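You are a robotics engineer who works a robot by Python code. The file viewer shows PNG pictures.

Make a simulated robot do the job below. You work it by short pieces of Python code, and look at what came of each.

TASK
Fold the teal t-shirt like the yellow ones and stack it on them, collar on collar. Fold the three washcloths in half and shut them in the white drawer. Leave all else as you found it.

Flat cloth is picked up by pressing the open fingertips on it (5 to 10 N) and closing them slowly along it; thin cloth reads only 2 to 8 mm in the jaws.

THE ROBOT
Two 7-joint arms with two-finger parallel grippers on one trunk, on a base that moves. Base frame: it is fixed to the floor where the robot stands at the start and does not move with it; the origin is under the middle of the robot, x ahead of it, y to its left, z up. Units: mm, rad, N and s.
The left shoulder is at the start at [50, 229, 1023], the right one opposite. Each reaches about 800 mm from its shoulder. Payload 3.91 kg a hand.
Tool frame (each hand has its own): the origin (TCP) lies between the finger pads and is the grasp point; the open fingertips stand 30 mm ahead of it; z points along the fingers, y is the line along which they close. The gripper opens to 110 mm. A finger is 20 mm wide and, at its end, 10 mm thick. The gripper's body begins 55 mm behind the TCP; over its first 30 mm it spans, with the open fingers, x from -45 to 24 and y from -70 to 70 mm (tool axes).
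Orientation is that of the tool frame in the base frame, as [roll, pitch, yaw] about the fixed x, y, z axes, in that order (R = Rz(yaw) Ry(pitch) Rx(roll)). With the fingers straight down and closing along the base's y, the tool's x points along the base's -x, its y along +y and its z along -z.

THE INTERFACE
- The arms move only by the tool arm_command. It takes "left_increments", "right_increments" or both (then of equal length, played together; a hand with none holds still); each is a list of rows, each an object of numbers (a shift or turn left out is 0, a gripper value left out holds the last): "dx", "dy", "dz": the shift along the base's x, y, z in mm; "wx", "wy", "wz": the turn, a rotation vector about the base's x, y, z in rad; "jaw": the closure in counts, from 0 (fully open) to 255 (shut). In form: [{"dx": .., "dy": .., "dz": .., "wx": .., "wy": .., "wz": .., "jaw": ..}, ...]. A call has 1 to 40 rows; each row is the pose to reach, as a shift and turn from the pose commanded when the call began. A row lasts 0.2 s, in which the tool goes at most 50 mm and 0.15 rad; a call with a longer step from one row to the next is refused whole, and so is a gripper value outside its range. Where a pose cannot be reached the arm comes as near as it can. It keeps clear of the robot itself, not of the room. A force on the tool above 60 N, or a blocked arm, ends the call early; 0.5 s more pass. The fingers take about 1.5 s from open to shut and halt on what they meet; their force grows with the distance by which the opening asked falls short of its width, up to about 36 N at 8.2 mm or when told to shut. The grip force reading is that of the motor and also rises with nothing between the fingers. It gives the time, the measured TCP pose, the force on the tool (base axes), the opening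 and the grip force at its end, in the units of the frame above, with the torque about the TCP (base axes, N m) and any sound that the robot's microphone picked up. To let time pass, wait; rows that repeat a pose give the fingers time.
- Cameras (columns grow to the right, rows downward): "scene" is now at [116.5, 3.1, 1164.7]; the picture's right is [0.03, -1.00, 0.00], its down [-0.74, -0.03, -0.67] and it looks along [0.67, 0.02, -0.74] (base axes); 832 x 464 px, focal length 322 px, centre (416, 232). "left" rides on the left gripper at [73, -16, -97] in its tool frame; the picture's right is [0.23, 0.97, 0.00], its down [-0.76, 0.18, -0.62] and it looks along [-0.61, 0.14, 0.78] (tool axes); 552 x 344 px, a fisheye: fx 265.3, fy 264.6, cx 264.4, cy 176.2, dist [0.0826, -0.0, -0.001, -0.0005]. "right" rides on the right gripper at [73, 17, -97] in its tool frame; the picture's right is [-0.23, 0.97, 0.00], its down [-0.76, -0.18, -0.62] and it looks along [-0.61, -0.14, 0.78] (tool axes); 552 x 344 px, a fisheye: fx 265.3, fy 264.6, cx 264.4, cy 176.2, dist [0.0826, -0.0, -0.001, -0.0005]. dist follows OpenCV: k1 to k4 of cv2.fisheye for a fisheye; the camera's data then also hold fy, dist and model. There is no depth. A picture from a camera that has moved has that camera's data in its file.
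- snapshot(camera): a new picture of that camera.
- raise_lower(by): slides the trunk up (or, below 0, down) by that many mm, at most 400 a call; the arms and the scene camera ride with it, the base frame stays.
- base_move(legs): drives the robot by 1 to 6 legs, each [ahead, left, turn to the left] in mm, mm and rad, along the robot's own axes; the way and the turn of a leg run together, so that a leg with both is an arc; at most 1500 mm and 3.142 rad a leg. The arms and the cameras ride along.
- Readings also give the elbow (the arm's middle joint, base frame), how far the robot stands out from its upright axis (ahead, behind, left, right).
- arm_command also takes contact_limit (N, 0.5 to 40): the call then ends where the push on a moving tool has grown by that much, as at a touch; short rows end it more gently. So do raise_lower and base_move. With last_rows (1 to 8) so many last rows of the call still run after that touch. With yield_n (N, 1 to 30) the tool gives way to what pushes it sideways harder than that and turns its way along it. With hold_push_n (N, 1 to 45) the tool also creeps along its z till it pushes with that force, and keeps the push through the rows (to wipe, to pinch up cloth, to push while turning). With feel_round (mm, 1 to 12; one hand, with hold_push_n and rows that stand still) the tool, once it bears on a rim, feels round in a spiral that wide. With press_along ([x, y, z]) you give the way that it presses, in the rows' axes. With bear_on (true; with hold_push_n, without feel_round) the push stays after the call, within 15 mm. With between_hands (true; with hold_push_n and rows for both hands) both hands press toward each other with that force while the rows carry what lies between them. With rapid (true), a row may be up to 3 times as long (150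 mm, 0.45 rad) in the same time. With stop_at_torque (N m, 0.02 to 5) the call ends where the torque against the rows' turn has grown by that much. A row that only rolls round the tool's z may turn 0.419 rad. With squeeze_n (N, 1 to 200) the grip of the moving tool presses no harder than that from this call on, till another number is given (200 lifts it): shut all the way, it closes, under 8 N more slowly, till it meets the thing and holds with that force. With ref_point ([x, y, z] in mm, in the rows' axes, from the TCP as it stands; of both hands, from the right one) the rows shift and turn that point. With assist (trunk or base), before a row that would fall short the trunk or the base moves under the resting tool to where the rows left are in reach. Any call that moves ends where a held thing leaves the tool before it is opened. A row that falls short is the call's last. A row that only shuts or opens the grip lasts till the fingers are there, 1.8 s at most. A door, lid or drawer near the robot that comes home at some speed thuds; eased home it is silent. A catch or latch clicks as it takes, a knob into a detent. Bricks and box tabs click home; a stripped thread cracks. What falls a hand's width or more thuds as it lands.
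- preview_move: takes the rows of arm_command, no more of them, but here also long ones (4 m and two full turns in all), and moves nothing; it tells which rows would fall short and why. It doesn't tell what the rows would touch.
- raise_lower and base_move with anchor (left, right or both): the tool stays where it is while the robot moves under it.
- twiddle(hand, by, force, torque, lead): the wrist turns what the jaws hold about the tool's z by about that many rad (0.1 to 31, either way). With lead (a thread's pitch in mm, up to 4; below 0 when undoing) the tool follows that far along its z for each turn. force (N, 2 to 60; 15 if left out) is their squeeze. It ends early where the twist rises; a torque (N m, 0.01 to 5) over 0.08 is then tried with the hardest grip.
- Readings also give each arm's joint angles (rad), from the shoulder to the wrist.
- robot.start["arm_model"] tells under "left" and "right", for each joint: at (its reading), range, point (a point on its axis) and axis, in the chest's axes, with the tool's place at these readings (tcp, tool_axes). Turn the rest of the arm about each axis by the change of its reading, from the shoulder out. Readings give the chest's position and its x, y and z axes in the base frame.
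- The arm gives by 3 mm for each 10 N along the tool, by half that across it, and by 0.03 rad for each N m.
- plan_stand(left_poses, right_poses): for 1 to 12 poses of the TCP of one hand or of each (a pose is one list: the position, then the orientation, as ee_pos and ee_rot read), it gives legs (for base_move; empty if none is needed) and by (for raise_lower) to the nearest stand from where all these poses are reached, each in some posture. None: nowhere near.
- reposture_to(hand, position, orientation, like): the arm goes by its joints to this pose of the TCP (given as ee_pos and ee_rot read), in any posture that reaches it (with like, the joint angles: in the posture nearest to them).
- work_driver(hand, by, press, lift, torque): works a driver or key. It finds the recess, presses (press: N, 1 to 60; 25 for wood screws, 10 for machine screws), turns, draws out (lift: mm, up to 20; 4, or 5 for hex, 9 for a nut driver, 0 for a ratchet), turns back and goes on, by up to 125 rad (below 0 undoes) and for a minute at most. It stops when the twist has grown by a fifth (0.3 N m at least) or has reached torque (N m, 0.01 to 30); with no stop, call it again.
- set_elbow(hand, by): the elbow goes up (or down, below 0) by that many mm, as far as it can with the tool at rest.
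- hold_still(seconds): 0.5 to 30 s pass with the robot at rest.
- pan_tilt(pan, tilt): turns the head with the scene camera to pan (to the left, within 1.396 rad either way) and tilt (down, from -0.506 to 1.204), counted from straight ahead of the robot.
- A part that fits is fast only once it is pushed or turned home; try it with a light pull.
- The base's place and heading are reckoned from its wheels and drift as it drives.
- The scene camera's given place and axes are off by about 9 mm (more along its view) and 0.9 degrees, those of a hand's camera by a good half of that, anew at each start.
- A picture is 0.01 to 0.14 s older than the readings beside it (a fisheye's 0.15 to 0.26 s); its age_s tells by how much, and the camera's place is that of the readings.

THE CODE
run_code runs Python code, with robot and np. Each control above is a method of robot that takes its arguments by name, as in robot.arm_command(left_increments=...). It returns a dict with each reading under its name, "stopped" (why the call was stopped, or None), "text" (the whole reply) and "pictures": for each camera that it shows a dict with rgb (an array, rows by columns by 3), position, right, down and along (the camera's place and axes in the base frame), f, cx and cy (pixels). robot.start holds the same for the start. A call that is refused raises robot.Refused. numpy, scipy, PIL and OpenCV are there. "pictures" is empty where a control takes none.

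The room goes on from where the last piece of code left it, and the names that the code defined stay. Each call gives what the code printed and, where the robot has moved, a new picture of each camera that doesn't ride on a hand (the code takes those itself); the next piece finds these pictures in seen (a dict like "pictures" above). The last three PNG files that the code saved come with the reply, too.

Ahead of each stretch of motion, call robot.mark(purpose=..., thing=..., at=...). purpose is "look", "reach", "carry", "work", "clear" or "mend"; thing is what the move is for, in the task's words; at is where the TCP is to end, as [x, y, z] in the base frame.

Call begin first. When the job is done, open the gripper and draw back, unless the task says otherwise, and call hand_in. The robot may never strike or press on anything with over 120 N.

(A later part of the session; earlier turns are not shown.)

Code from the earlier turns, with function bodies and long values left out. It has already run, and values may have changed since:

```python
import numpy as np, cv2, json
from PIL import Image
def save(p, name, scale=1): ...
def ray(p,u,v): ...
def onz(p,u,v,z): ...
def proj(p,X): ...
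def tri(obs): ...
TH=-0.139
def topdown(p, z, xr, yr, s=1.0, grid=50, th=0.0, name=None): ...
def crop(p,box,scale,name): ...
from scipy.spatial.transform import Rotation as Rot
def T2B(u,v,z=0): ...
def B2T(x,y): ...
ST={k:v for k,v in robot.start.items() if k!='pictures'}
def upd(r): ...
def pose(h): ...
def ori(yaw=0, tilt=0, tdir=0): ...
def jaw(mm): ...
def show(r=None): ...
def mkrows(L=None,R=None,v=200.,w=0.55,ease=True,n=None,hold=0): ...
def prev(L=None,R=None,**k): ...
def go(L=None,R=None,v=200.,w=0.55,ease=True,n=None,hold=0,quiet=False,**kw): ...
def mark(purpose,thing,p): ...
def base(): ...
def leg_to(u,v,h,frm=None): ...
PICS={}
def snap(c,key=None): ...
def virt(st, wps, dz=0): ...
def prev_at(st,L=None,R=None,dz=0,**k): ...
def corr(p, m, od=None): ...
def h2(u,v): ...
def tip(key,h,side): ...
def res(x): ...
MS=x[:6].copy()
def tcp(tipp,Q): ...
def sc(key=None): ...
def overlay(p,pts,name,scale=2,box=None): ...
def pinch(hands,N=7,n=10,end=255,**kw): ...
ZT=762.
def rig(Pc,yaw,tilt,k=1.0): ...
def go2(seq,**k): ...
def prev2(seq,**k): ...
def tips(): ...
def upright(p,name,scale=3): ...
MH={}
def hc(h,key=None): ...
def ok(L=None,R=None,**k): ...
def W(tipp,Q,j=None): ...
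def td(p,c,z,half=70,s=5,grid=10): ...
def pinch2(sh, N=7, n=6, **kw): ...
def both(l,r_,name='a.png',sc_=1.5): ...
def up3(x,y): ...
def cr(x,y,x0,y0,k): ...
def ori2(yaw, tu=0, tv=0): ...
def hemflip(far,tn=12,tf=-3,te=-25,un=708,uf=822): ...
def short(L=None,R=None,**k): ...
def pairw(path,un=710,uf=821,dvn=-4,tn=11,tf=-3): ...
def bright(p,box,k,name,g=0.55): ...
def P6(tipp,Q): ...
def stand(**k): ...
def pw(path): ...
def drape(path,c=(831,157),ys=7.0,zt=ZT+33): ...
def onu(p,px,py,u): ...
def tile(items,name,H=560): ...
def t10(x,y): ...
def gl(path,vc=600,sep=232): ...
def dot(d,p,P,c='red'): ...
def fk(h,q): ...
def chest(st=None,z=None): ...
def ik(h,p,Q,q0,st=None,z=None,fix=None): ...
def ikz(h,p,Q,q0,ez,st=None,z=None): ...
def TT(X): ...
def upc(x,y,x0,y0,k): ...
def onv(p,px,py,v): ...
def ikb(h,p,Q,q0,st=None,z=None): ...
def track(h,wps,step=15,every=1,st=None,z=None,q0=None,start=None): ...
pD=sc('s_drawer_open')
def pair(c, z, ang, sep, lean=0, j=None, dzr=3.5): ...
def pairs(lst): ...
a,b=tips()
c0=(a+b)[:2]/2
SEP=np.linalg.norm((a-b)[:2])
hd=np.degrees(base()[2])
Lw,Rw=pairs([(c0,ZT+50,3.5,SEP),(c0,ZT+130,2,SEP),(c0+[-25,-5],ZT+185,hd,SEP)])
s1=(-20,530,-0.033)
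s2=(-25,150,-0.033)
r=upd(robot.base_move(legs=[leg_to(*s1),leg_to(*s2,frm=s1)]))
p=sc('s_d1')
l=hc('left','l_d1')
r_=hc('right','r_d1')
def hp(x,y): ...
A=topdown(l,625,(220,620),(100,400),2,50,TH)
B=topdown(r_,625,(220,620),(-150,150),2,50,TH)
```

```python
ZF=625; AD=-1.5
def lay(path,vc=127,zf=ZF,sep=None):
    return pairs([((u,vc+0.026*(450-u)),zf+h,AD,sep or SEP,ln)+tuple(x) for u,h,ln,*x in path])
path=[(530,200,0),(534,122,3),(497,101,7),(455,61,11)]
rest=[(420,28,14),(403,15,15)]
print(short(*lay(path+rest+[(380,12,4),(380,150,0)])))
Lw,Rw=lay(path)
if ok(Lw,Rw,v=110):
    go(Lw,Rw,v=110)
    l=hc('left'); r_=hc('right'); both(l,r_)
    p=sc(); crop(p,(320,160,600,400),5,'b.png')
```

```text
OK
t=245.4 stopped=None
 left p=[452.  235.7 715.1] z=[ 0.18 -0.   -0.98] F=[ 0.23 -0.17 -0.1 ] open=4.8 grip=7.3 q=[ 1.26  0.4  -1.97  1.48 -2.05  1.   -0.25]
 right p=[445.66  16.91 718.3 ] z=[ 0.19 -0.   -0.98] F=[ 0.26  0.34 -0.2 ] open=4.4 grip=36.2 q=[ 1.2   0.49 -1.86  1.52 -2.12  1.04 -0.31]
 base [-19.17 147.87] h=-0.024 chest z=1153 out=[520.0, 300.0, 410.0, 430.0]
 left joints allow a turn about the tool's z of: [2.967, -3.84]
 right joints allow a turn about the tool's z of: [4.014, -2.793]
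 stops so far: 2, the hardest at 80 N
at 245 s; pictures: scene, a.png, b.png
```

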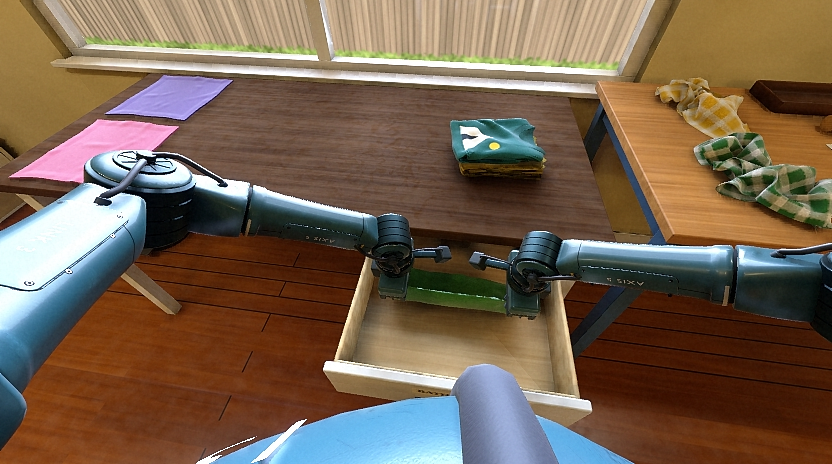

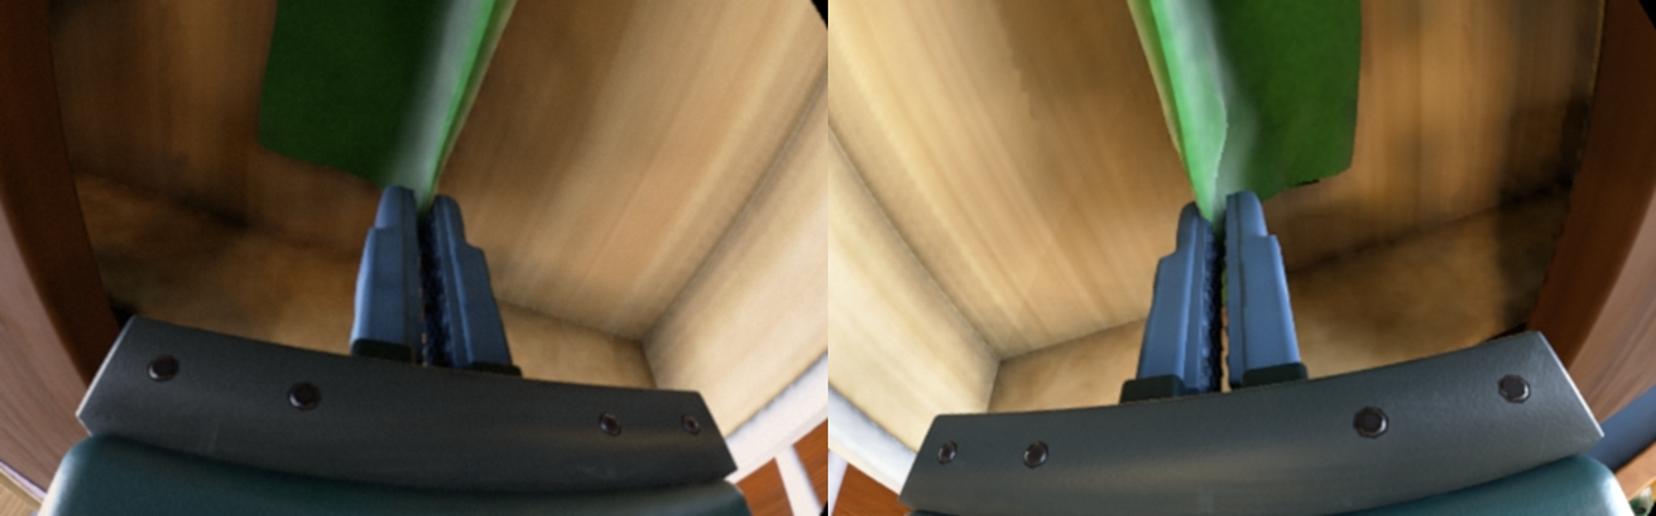

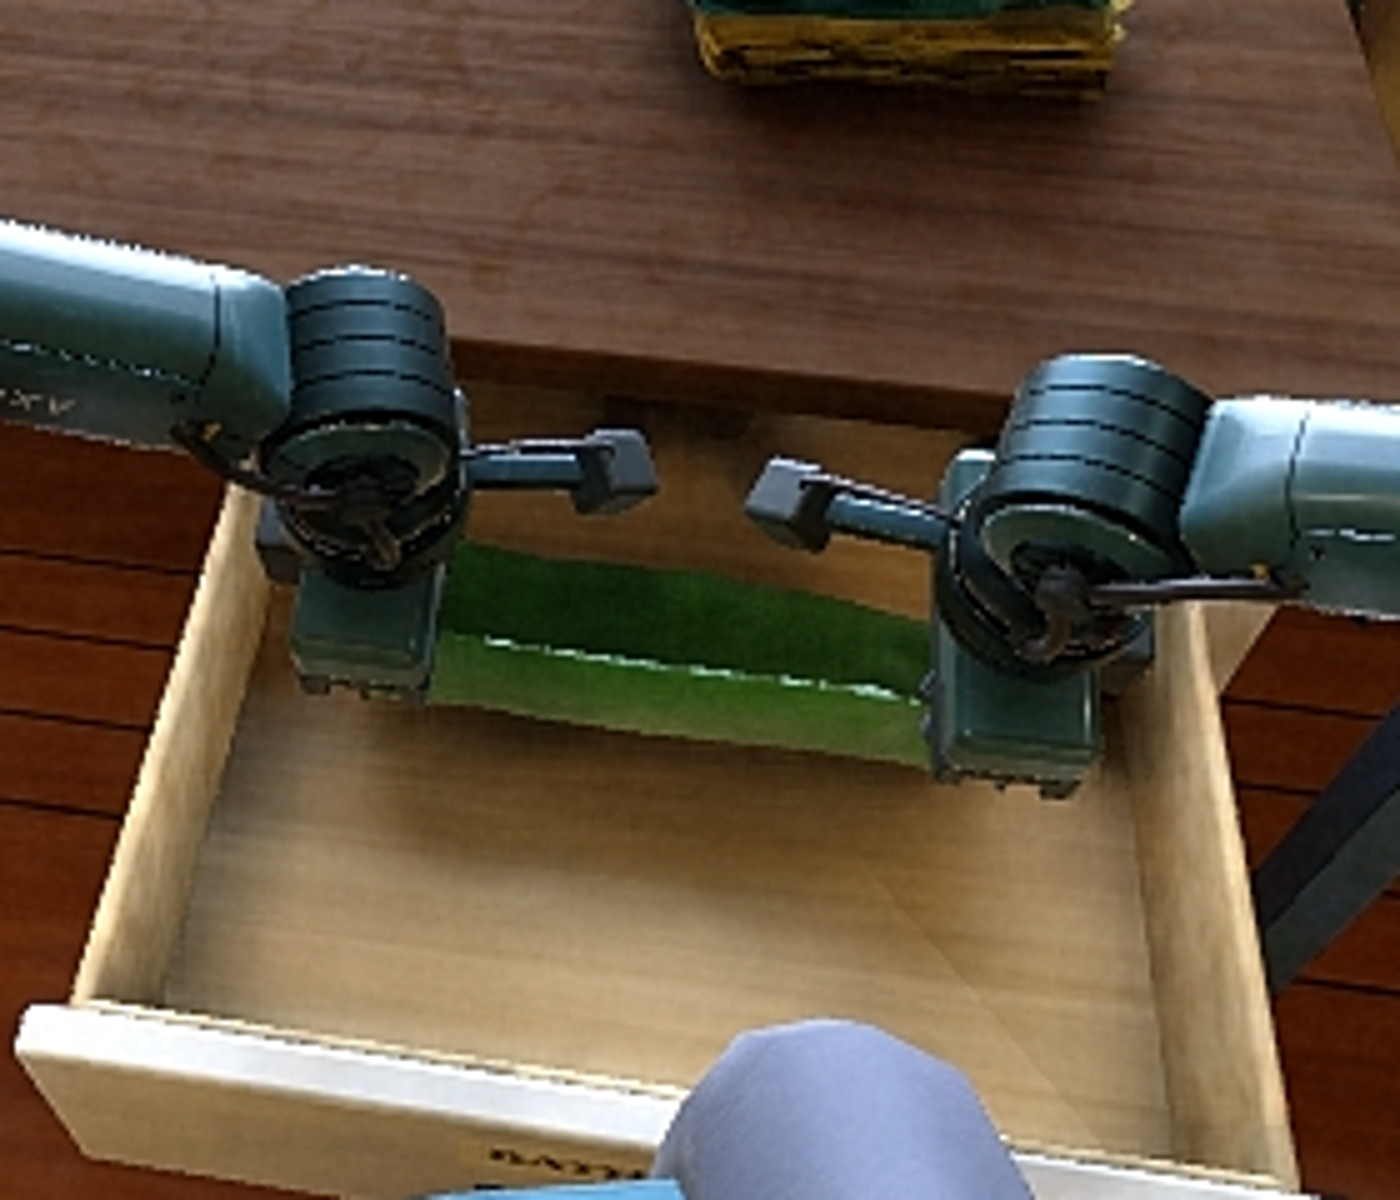

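```python
for nm,cam,xy,z in [('L end corner',l,(258,148),631),('R end corner',r_,(1350,170),631),('L floor corner',l,(643,342),625),('R floor corner',r_,(1001,360),625)]:
    print(nm,TT(onz(cam,*hp(*xy),z)).round())
X,e=tri([(corr(PICS['l_d1'],MH['left']),*hp(567,165)),(l,*hp(643,342))]);print(TT(X),e)
X,e=tri([(corr(PICS['r_d1'],MH['right']),*hp(1078,185)),(r_,*hp(1001,360))]);print(TT(X),e)
Lw,Rw=lay([(424,30,14),(405,16,15)])
if ok(Lw,Rw,v=70):
    go(Lw,Rw,v=70)
    l=hc('left'); r_=hc('right'); both(l,r_)
    p=sc(); crop(p,(320,180,600,420),5,'b.png')
```

```text
L end corner [549. 253. 631.]
R end corner [526. -11. 631.]
L floor corner [290. 316. 625.]
R floor corner [280. -67. 625.]
[273.27 330.79 606.57] [0.0, 0.0]
[285.82 -60.96 631.56] [0.4, 0.4]
t=247.2 stopped=None
 left p=[400.12 238.44 669.8 ] z=[ 0.27 -0.01 -0.96] F=[ 0.56 -0.43 -0.2 ] open=4.8 grip=7.3 q=[ 1.14  0.42 -2.03  1.59 -2.38  0.97  0.02]
 right p=[394.65  18.46 673.8 ] z=[ 0.26 -0.   -0.97] F=[0.16 0.32 0.1 ] open=4.4 grip=36.2 q=[ 1.1   0.51 -1.94  1.62 -2.4   1.   -0.07]
 base [-19.17 147.87] h=-0.024 chest z=1153 out=[460.0, 300.0, 420.0, 430.0]
 left joints allow a turn about the tool's z of: [3.316, -3.665]
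 right joints allow a turn about the tool's z of: [3.665, -3.316]
 stops so far: 2, the hardest at 80 N
at 247 s; pictures: scene, a.png, b.png
```

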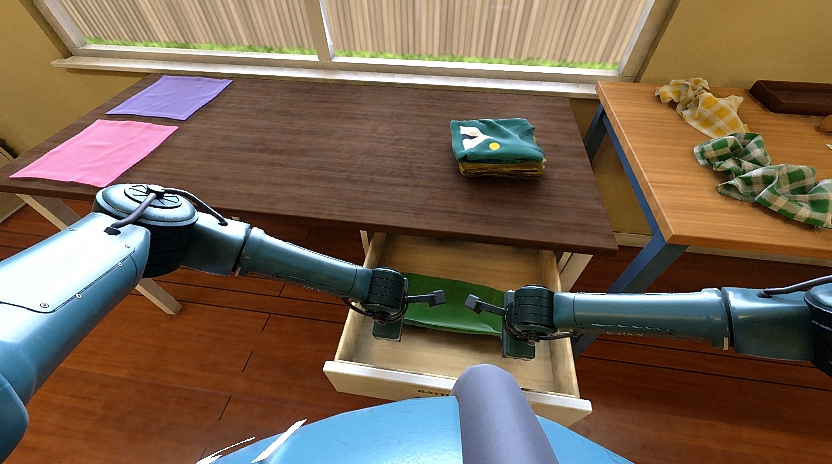

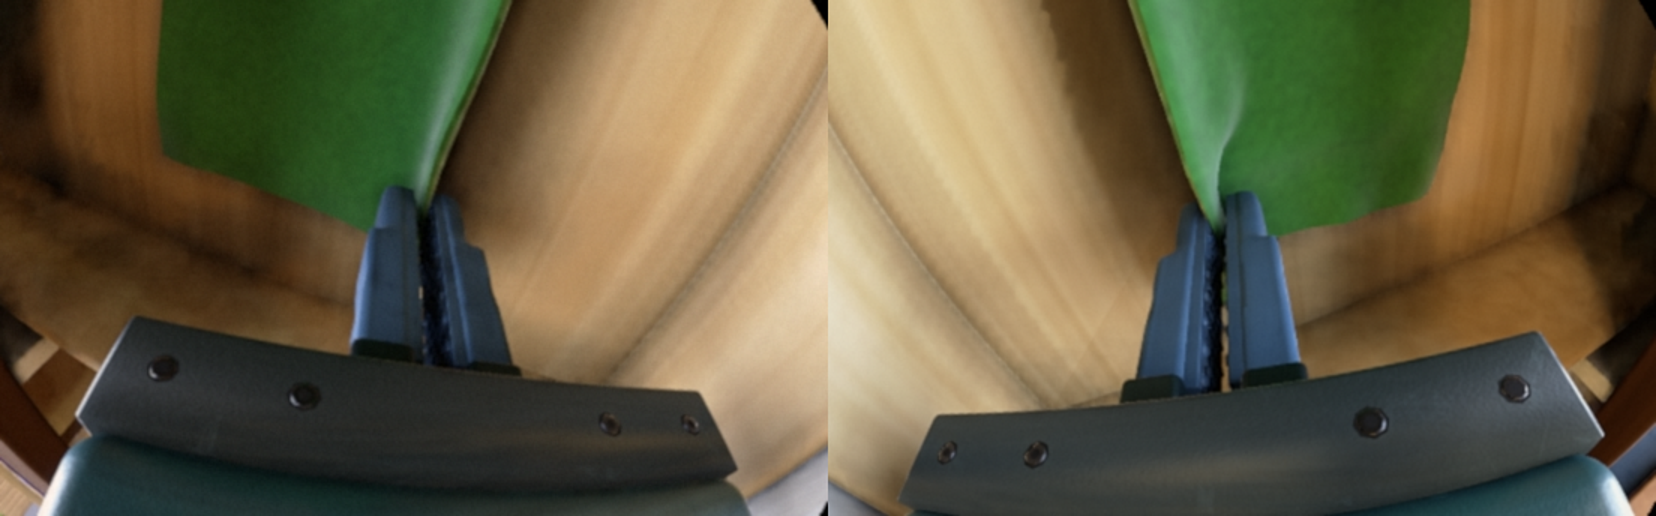

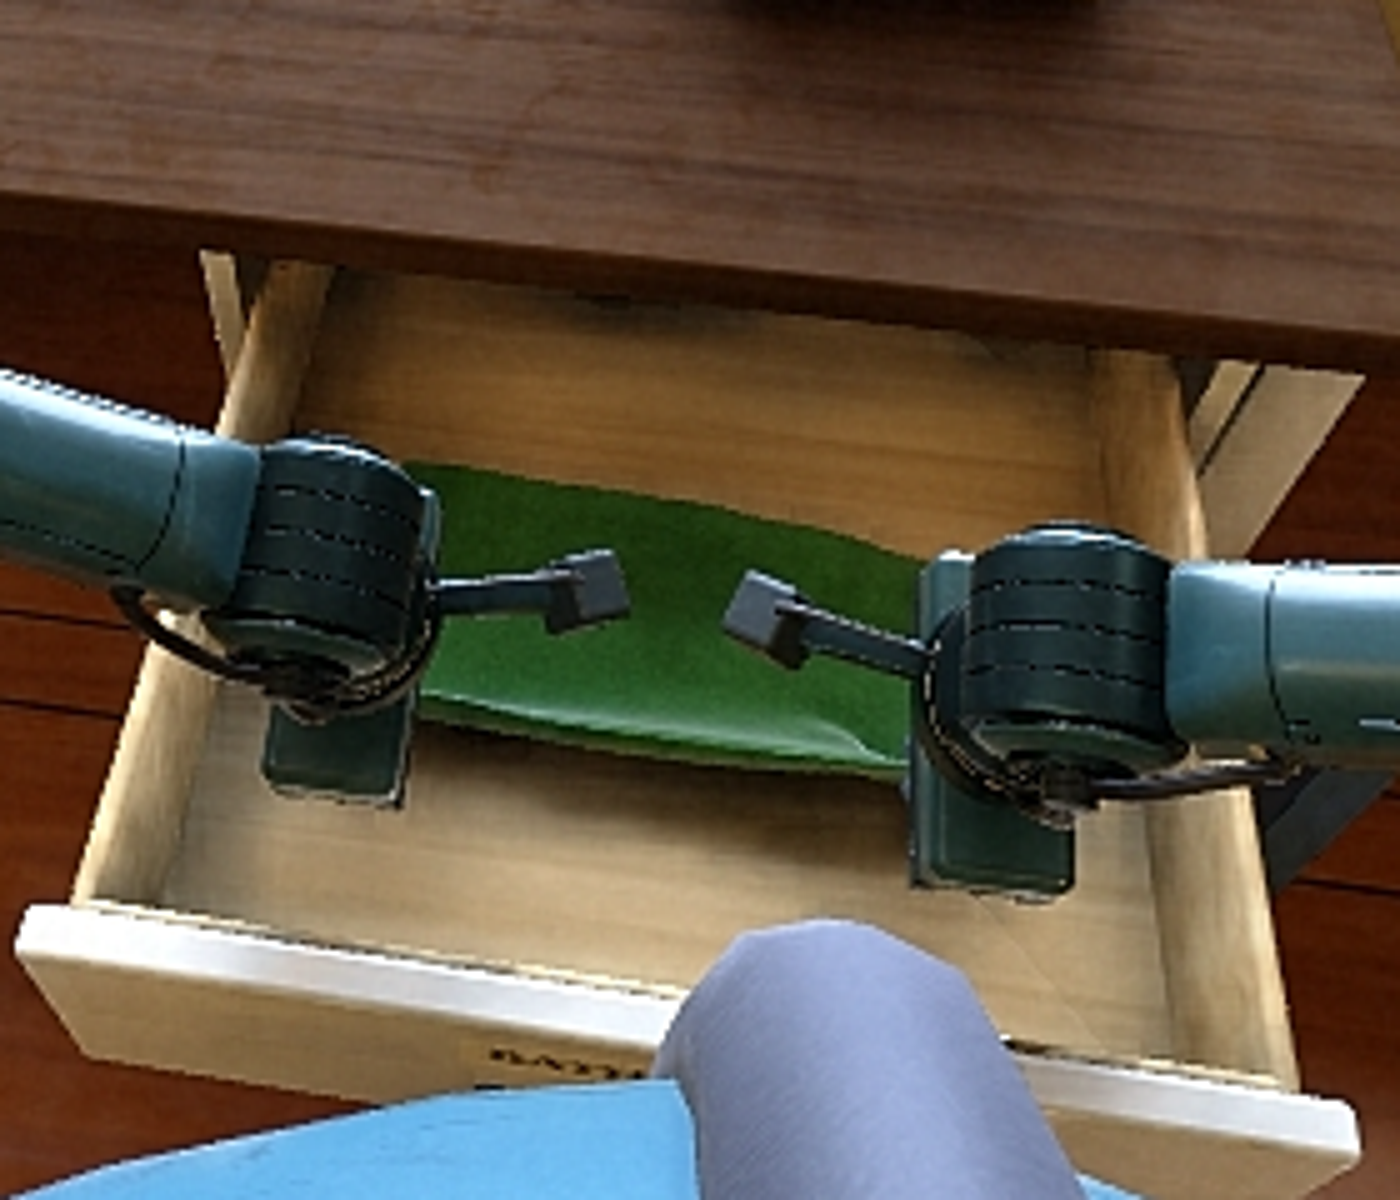

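```python
def ready(z=ZT+130,ah=420,half=240,j=jaw(50)):
    b=base(); R_=Rot.from_euler('z',b[2]); hd=np.degrees(b[2])
    return W(R_.apply([ah,half,0])+[b[0],b[1],z],ori(90+hd),j),W(R_.apply([ah,-half,0])+[b[0],b[1],z],ori(-90+hd),j)
def leave(u0,h0,vc=127,zf=ZF,lean=15):
    L1,R1=lay([(u0-5,h0-2,lean,jaw(17)),(u0-28,h0-4,lean-5,jaw(20)),(u0-40,h0+18,4,jaw(26))],vc,zf)
    L2,R2=lay([(u0-25,150,0,jaw(45))],vc,zf); a,b=ready()
    return L1,R1,L2+[a],R2+[b]
L1,R1,L2,R2=leave(405,16)
mark('clear','green washcloth',L2[-1][0])
if ok(L1+L2,R1+R2):
    r=go(L1,R1,v=45,w=0.3)
    if not r['stopped']:
        go(L2,R2,v=200,quiet=True)
    p=sc('s_d2'); crop(p,(320,200,600,420),5,'b.png'); topdown(p,631,(270,620),(-90,350),2.5,50,TH,'top.png')
```

```text
t=249.4 stopped=None
 left p=[365.83 238.18 689.4 ] z=[ 0.07  0.   -1.  ] F=[ 0.23 -0.17 -0.2 ] open=26.8 grip=0.2 q=[ 1.2   0.44 -2.02  1.66 -2.1   1.03 -0.11]
 right p=[360.97  20.31 693.3 ] z=[ 0.07 -0.   -1.  ] F=[ 0.   0.  -0.1] open=24.6 grip=0.1 q=[ 1.14  0.53 -1.92  1.69 -2.15  1.08 -0.18]
 base [-19.17 147.87] h=-0.024 chest z=1153 out=[440.0, 300.0, 420.0, 440.0]
 left joints allow a turn about the tool's z of: [3.142, -3.84]
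 right joints allow a turn about the tool's z of: [3.84, -3.142]
 stops so far: 2, the hardest at 80 N
at 252 s; pictures: scene, b.png, top.png
```

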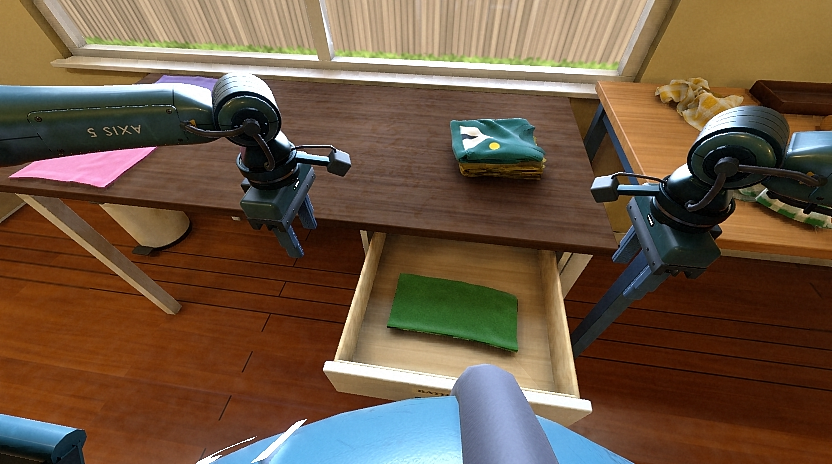

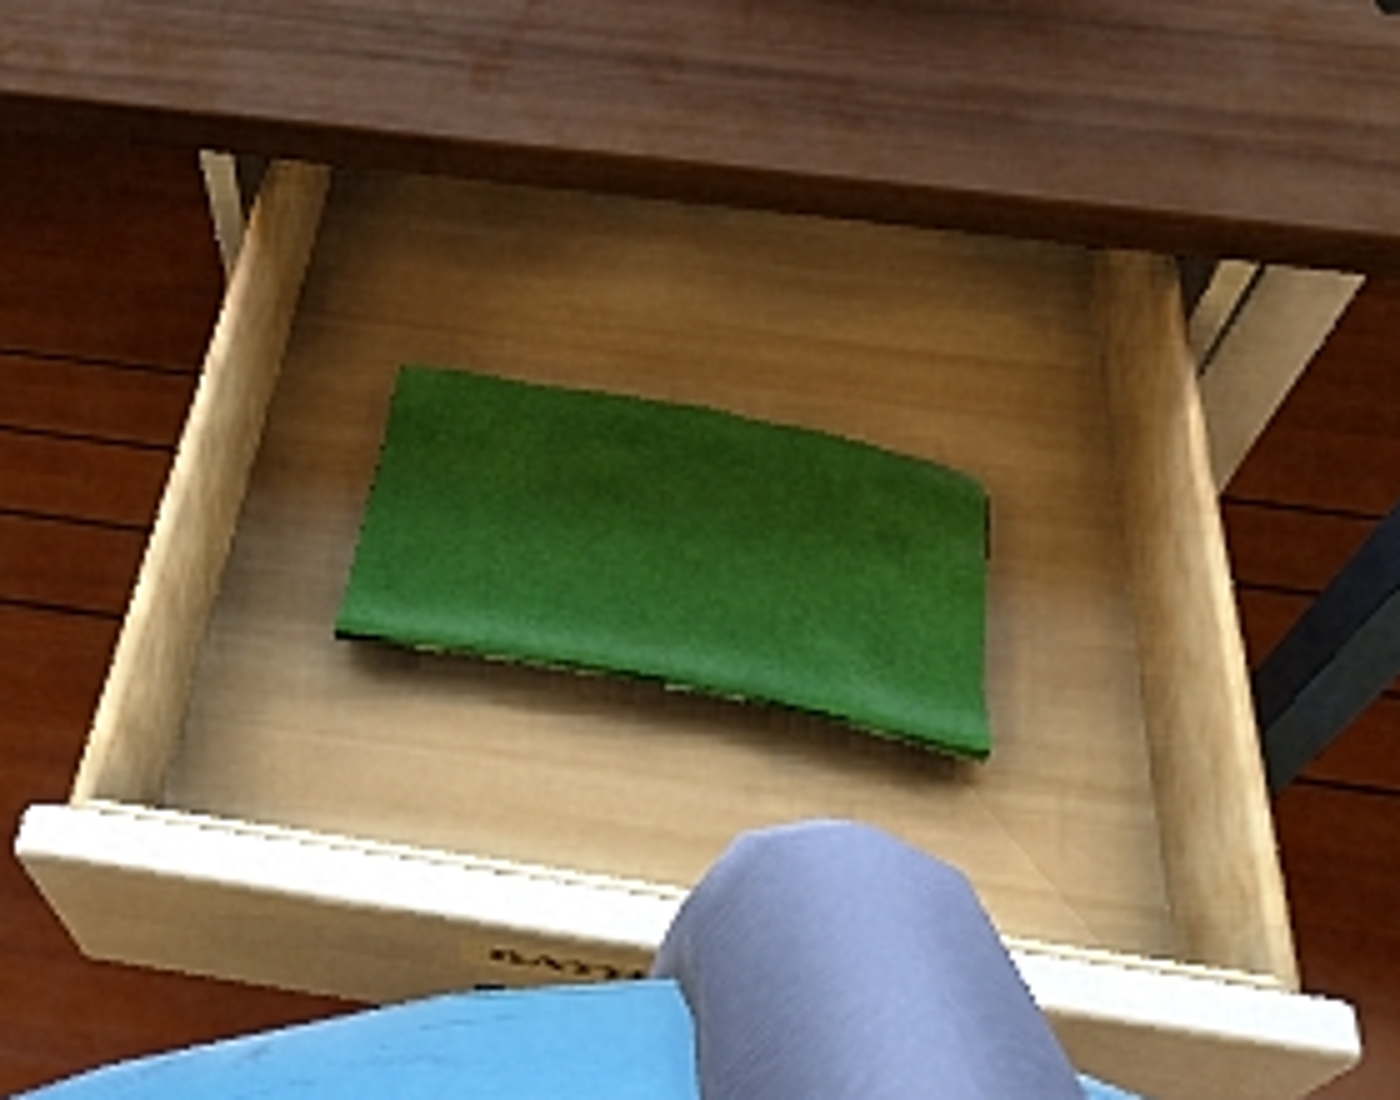

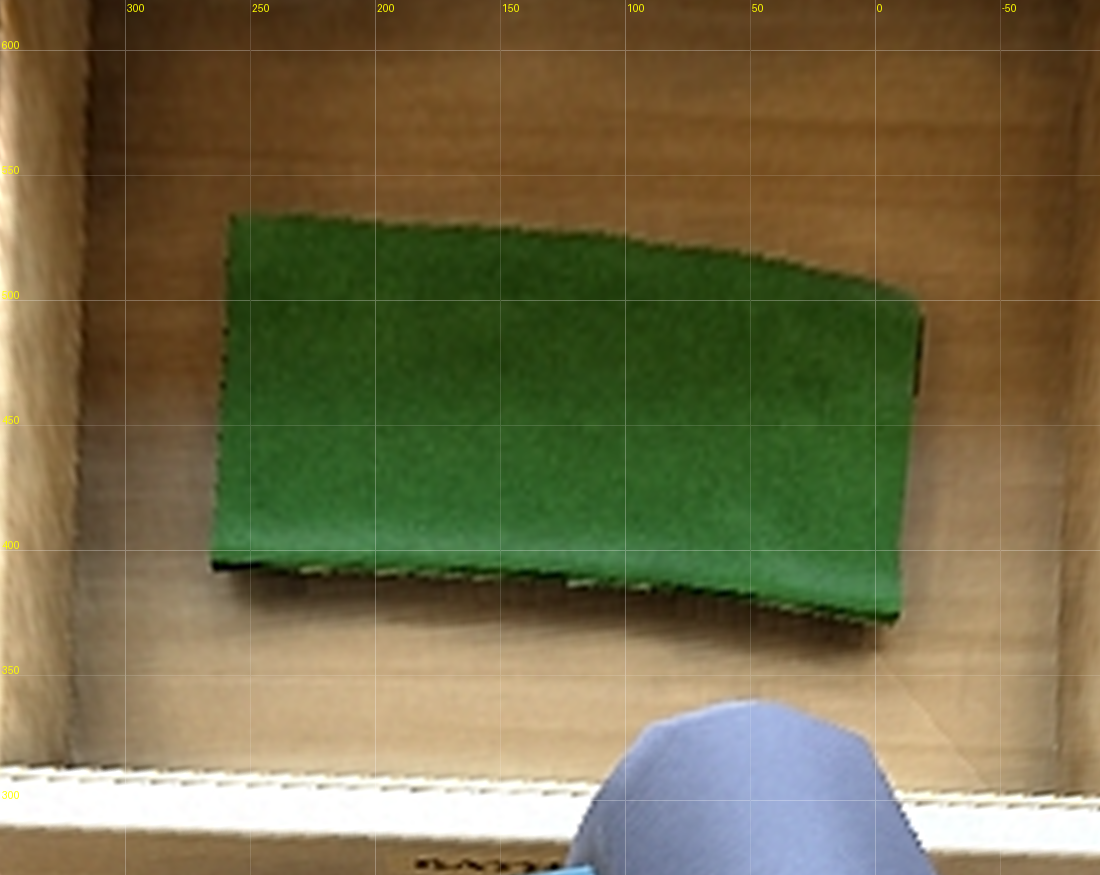

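```python
for xy in [(140,186),(0,297),(70,240)]: print('cupboard foot',TT(onz(pD,*xy,0)).round())
for xy in [(286,309),(329,217)]: print('leg',TT(onz(pD,*xy,0)).round())
pg2=corr(PICS['s_g2'],MS)
topdown(pg2,ZT+3,(550,1280),(900,1400),1.4,50,TH,'top.png')
Q1,Q2=ori(88),ori(-92)
for u in (760,960,1000,1080):
    print(u,stand(left_poses=[P6((u,1260,ZT),Q1)],right_poses=[P6((u,1030,ZT),Q2)]))
```

```text
cupboard foot [1279. 2537.    0.]
cupboard foot [ 490. 2625.    0.]
cupboard foot [ 836. 2596.    0.]
leg [ 631. 1306.    0.]
leg [1197. 1304.    0.]
760 (376, 964, np.float64(-0.02), 0.0)
960 (450, 962, np.float64(-0.02), -100.0)
1000 None
1080 None
at 252 s; pictures: scene, top.png
```

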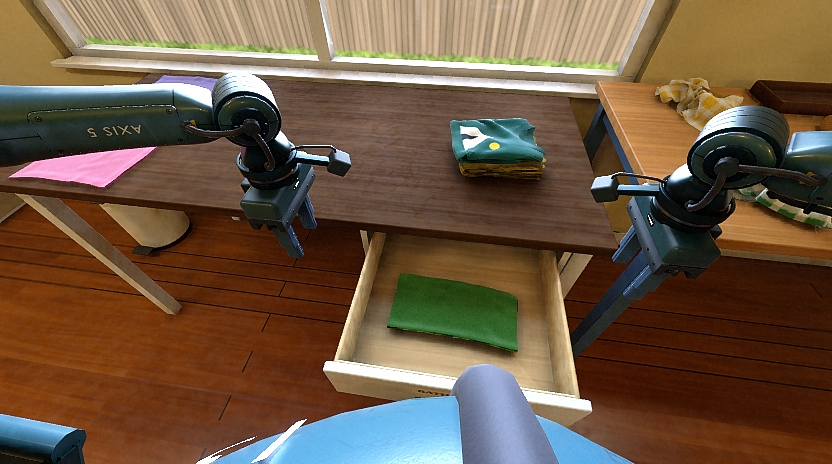

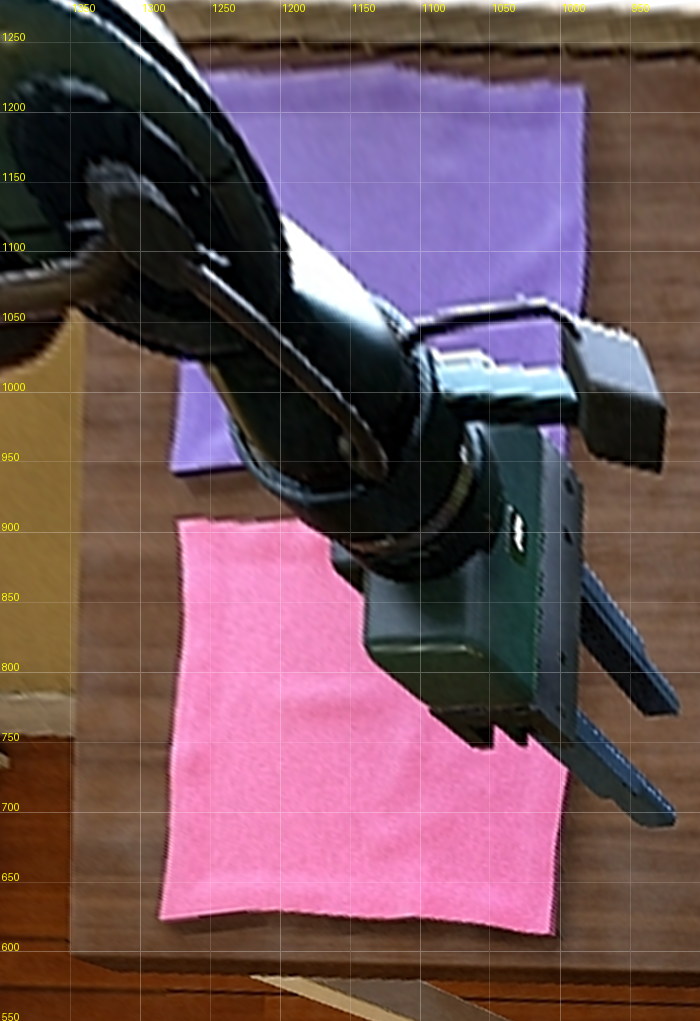

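```python
mark('reach','pink washcloth',(765,1255,ZT+33))
s1=(-15,520,-0.033); s2=(235,1140,-0.033)
r=upd(robot.base_move(legs=[leg_to(*s1),leg_to(*s2,frm=s1)])); show(r)
p=sc('s_p1'); topdown(p,ZT+3,(560,1000),(930,1350),2.2,50,TH,'top.png')
```

```text
t=261.2 stopped=None
 left p=[ 672.21 1320.57  921.9 ] z=[-0.  0. -1.] F=[ 0.35 -0.35 -0.4 ] open=48.8 grip=0.0 q=[ 1.65  0.97 -1.8   1.96 -1.59  1.4  -0.58]
 right p=[652.03 840.55 920.9 ] z=[ 0.  0. -1.] F=[-0.11  0.09 -0.1 ] open=50.6 grip=0.0 q=[ 1.56  0.99 -1.7   1.96 -1.63  1.45 -0.6 ]
 base [ 242.37 1101.91] h=-0.039 chest z=1153 out=[480.0, 300.0, 540.0, 540.0]
 stops so far: 2, the hardest at 80 N
at 261 s; pictures: scene, top.png
```

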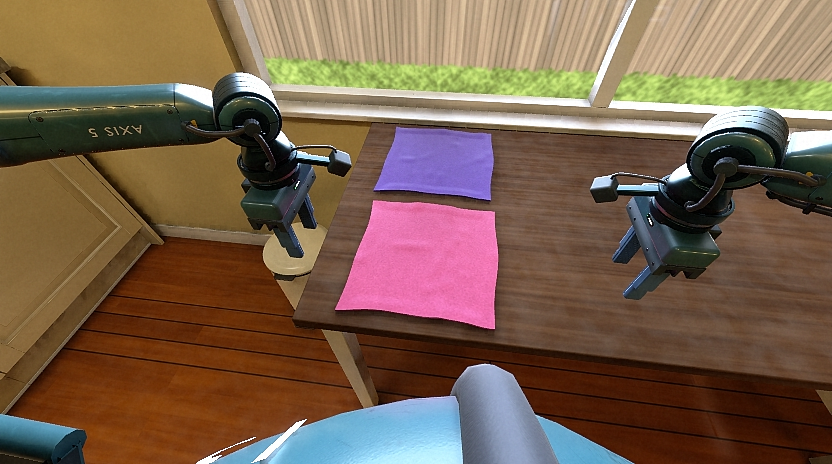

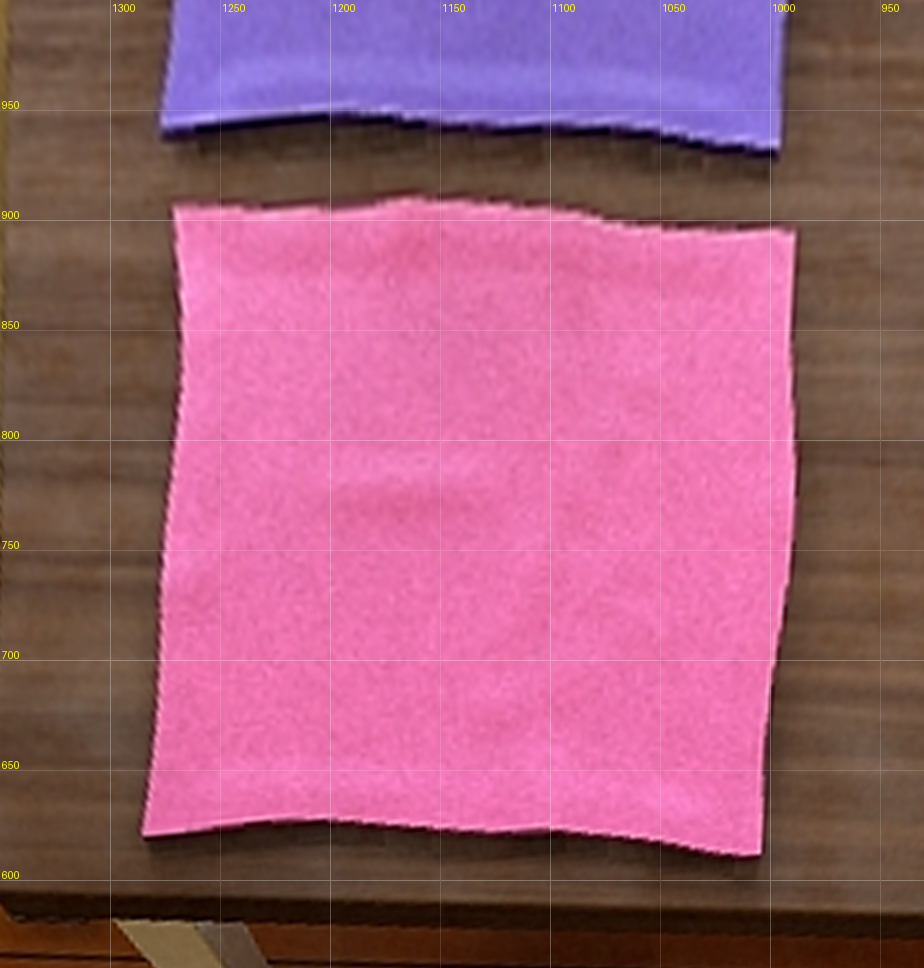

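```python
gL=np.array([762.5,1245]); gR=np.array([755.5,1018]); QL=ori(87.6); QR=ori(-92.4)
Lw=[W((*(gL+[-25,20]),ZT+85),QL,jaw(48)),W((*gL,ZT+45),QL,jaw(48))]
Rw=[W((*(gR+[-25,-40]),ZT+85),QR,jaw(48)),W((*gR,ZT+45),QR,jaw(48))]
if ok(Lw,Rw):
    go(Lw,Rw,v=180,quiet=True)
    l=hc('left','l_p'); r_=hc('right','r_p')
    A=topdown(l,ZT+3,(580,940),(1120,1320),3,10,TH); B=topdown(r_,ZT+3,(580,940),(950,1150),3,10,TH)
    Image.fromarray(np.hstack([A,B])).save('top.png')
```

```text
at 263 s; pictures: scene, top.png
```

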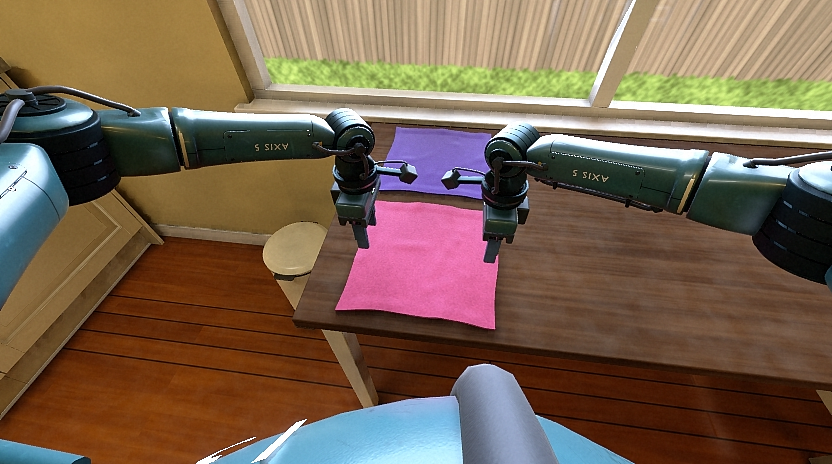

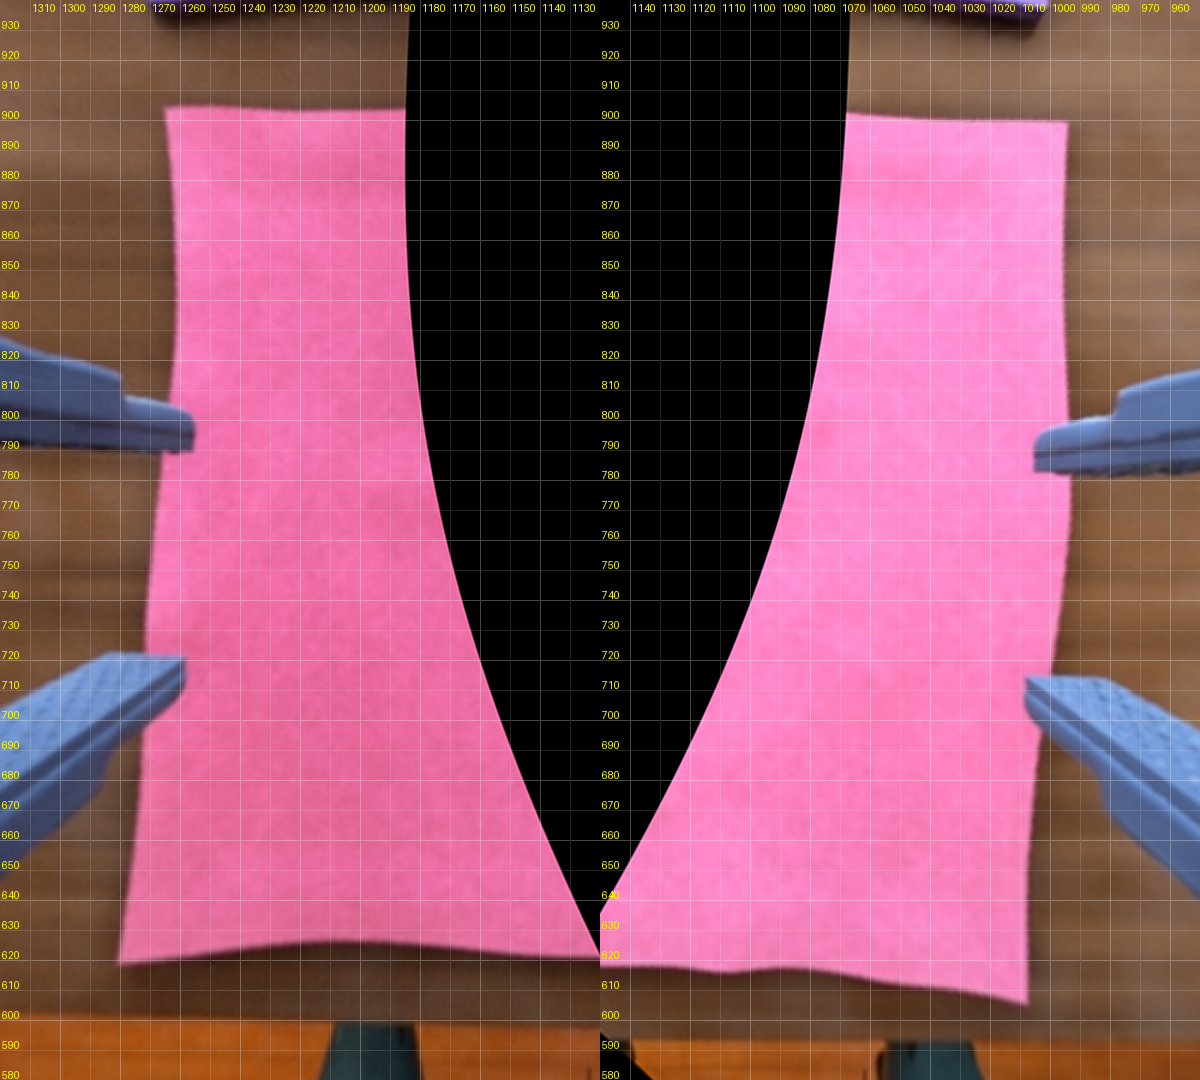

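```python
gL=np.array([763,1246]); gR=np.array([755.5,1017])
go([W((*gL,ZT+20),QL),W((*gL,ZT+5),QL)],[W((*gR,ZT+22),QR),W((*gR,ZT+8),QR)],v=70,quiet=True)
mark('work','pink washcloth',(*gL,ZT+33))
r=pinch2({'left':(0,0),'right':(0,0)},N=7,n=6)
print(tips())
l=hc('left'); r_=hc('right'); both(l,r_)
A=topdown(l,ZT+3,(590,930),(1130,1310),2.5,10,TH); B=topdown(r_,ZT+3,(590,930),(950,1130),2.5,10,TH)
Image.fromarray(np.hstack([A,B])).save('top.png')
```

```text
t=268.9 stopped=None
 left p=[ 763.53 1246.01  793.5 ] z=[ 0.01 -0.   -1.  ] F=[-0.28  0.57  7.5 ] open=4.2 grip=35.7 q=[ 1.37  0.53 -1.82  1.36 -1.68  1.19 -0.7 ]
 right p=[ 755.03 1018.03  797.4 ] z=[ 0.01  0.   -1.  ] F=[-1.   -0.04  7.2 ] open=4.2 grip=35.7 q=[ 1.32  0.26 -1.73  1.22 -1.73  1.28 -0.58]
 base [ 242.45 1102.02] h=-0.039 chest z=1153 out=[570.0, 300.0, 440.0, 360.0]
 left joints allow a turn about the tool's z of: [2.269, -3.665]
 right joints allow a turn about the tool's z of: [3.665, -2.443]
 stops so far: 2, the hardest at 80 N
[array([ 763.69, 1246.  ,  763.5 ]), array([ 755.26, 1018.08,  767.4 ])]
at 269 s; pictures: scene, a.png, top.png
```

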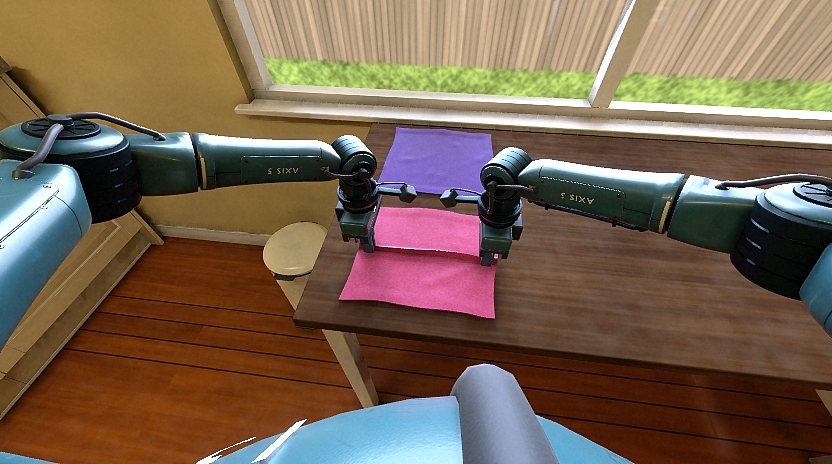

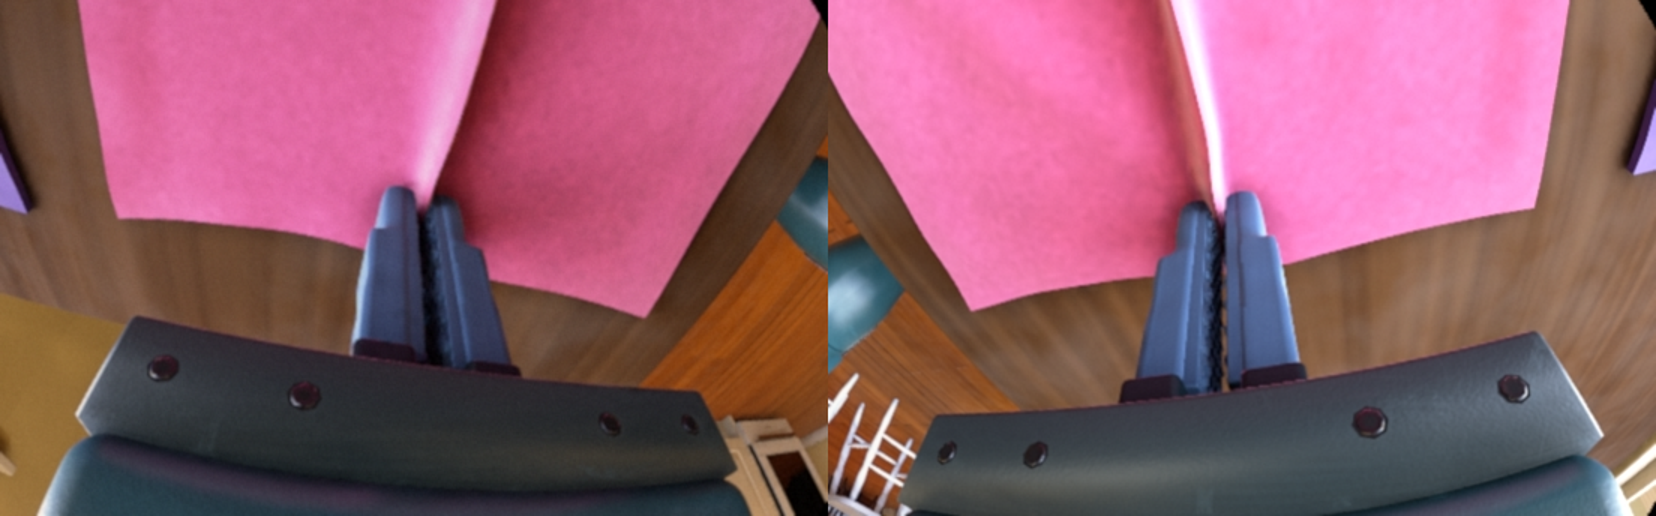

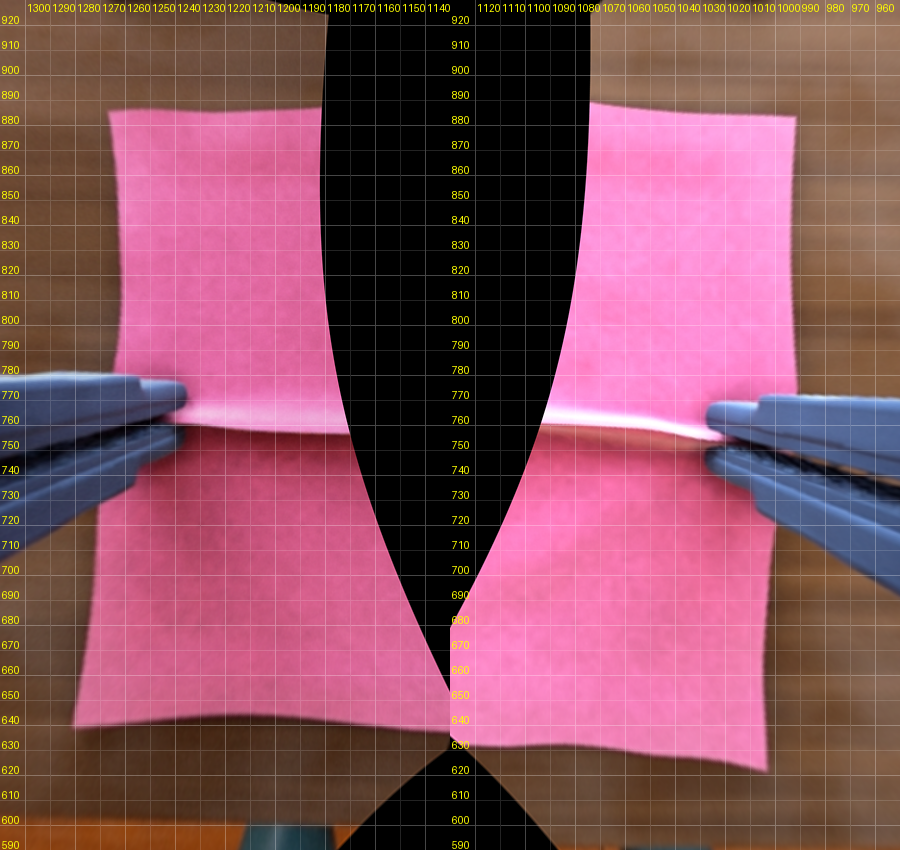

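```python
a,b=tips(); c0=(a+b)[:2]/2; SEP=np.linalg.norm((a-b)[:2]); print(c0,SEP)
hd=np.degrees(base()[2]); bb=base()
c1=bb[:2]+Rot.from_euler('z',bb[2]).apply([520,10,0])[:2]
Lw,Rw=pairs([(c0,ZT+50,-2.2,SEP),(c0,ZT+130,-2.2,SEP),(c1,ZT+185,hd,SEP)])
if ok(Lw,Rw,v=110):
    go(Lw,Rw,v=110)
    p=sc('s_p3'); crop(p,(300,120,560,330),5,'b.png')
    if min(ST['left_opening'],ST['right_opening'])>3:
        mark('carry','pink washcloth',(400,245,675))
        s1=(-20,530,-0.028); s2=(-25,140,-0.028)
        r=upd(robot.base_move(legs=[leg_to(*s1),leg_to(*s2,frm=s1)])); show(r)
        p=sc('s_d3'); l=hc('left','l_d3'); r_=hc('right','r_d3'); both(l,r_)
        topdown(p,631,(270,620),(-90,350),2.5,50,TH,'top.png')
```

```text
[ 759.48 1132.04] 228.07248769924448
t=271.7 stopped=None
 left p=[ 766.8  1205.97  973.5 ] z=[-0.  0. -1.] F=[ 0.25 -0.37 -0.3 ] open=4.2 grip=36.1 q=[ 1.66  0.5  -1.67  1.46 -1.49  1.53 -0.61]
 right p=[758.66 976.94 977.1 ] z=[-0. -0. -1.] F=[-0.17  0.48  0.2 ] open=4.2 grip=35.8 q=[ 1.6   0.43 -1.58  1.41 -1.54  1.59 -0.59]
 base [ 242.45 1102.02] h=-0.039 chest z=1153 out=[580.0, 300.0, 430.0, 400.0]
 left joints allow a turn about the tool's z of: [2.269, -3.665]
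 right joints allow a turn about the tool's z of: [3.491, -2.269]
 stops so far: 2, the hardest at 80 N
t=281.9 stopped=None
 left p=[500.8  241.31 973.5 ] z=[-0.01  0.   -1.  ] F=[ 0.13 -0.18 -0.7 ] open=4.2 grip=36.2 q=[ 1.66  0.51 -1.67  1.46 -1.49  1.53 -0.62]
 right p=[500.97  12.03 976.9 ] z=[-0. -0. -1.] F=[-0.2   0.68 -0.2 ] open=4.2 grip=35.7 q=[ 1.6   0.43 -1.58  1.42 -1.54  1.59 -0.58]
 base [-18.3  116.39] h=-0.008 chest z=1153 out=[580.0, 300.0, 430.0, 400.0]
 stops so far: 2, the hardest at 80 N
at 282 s; pictures: scene, b.png, a.png, top.png
```

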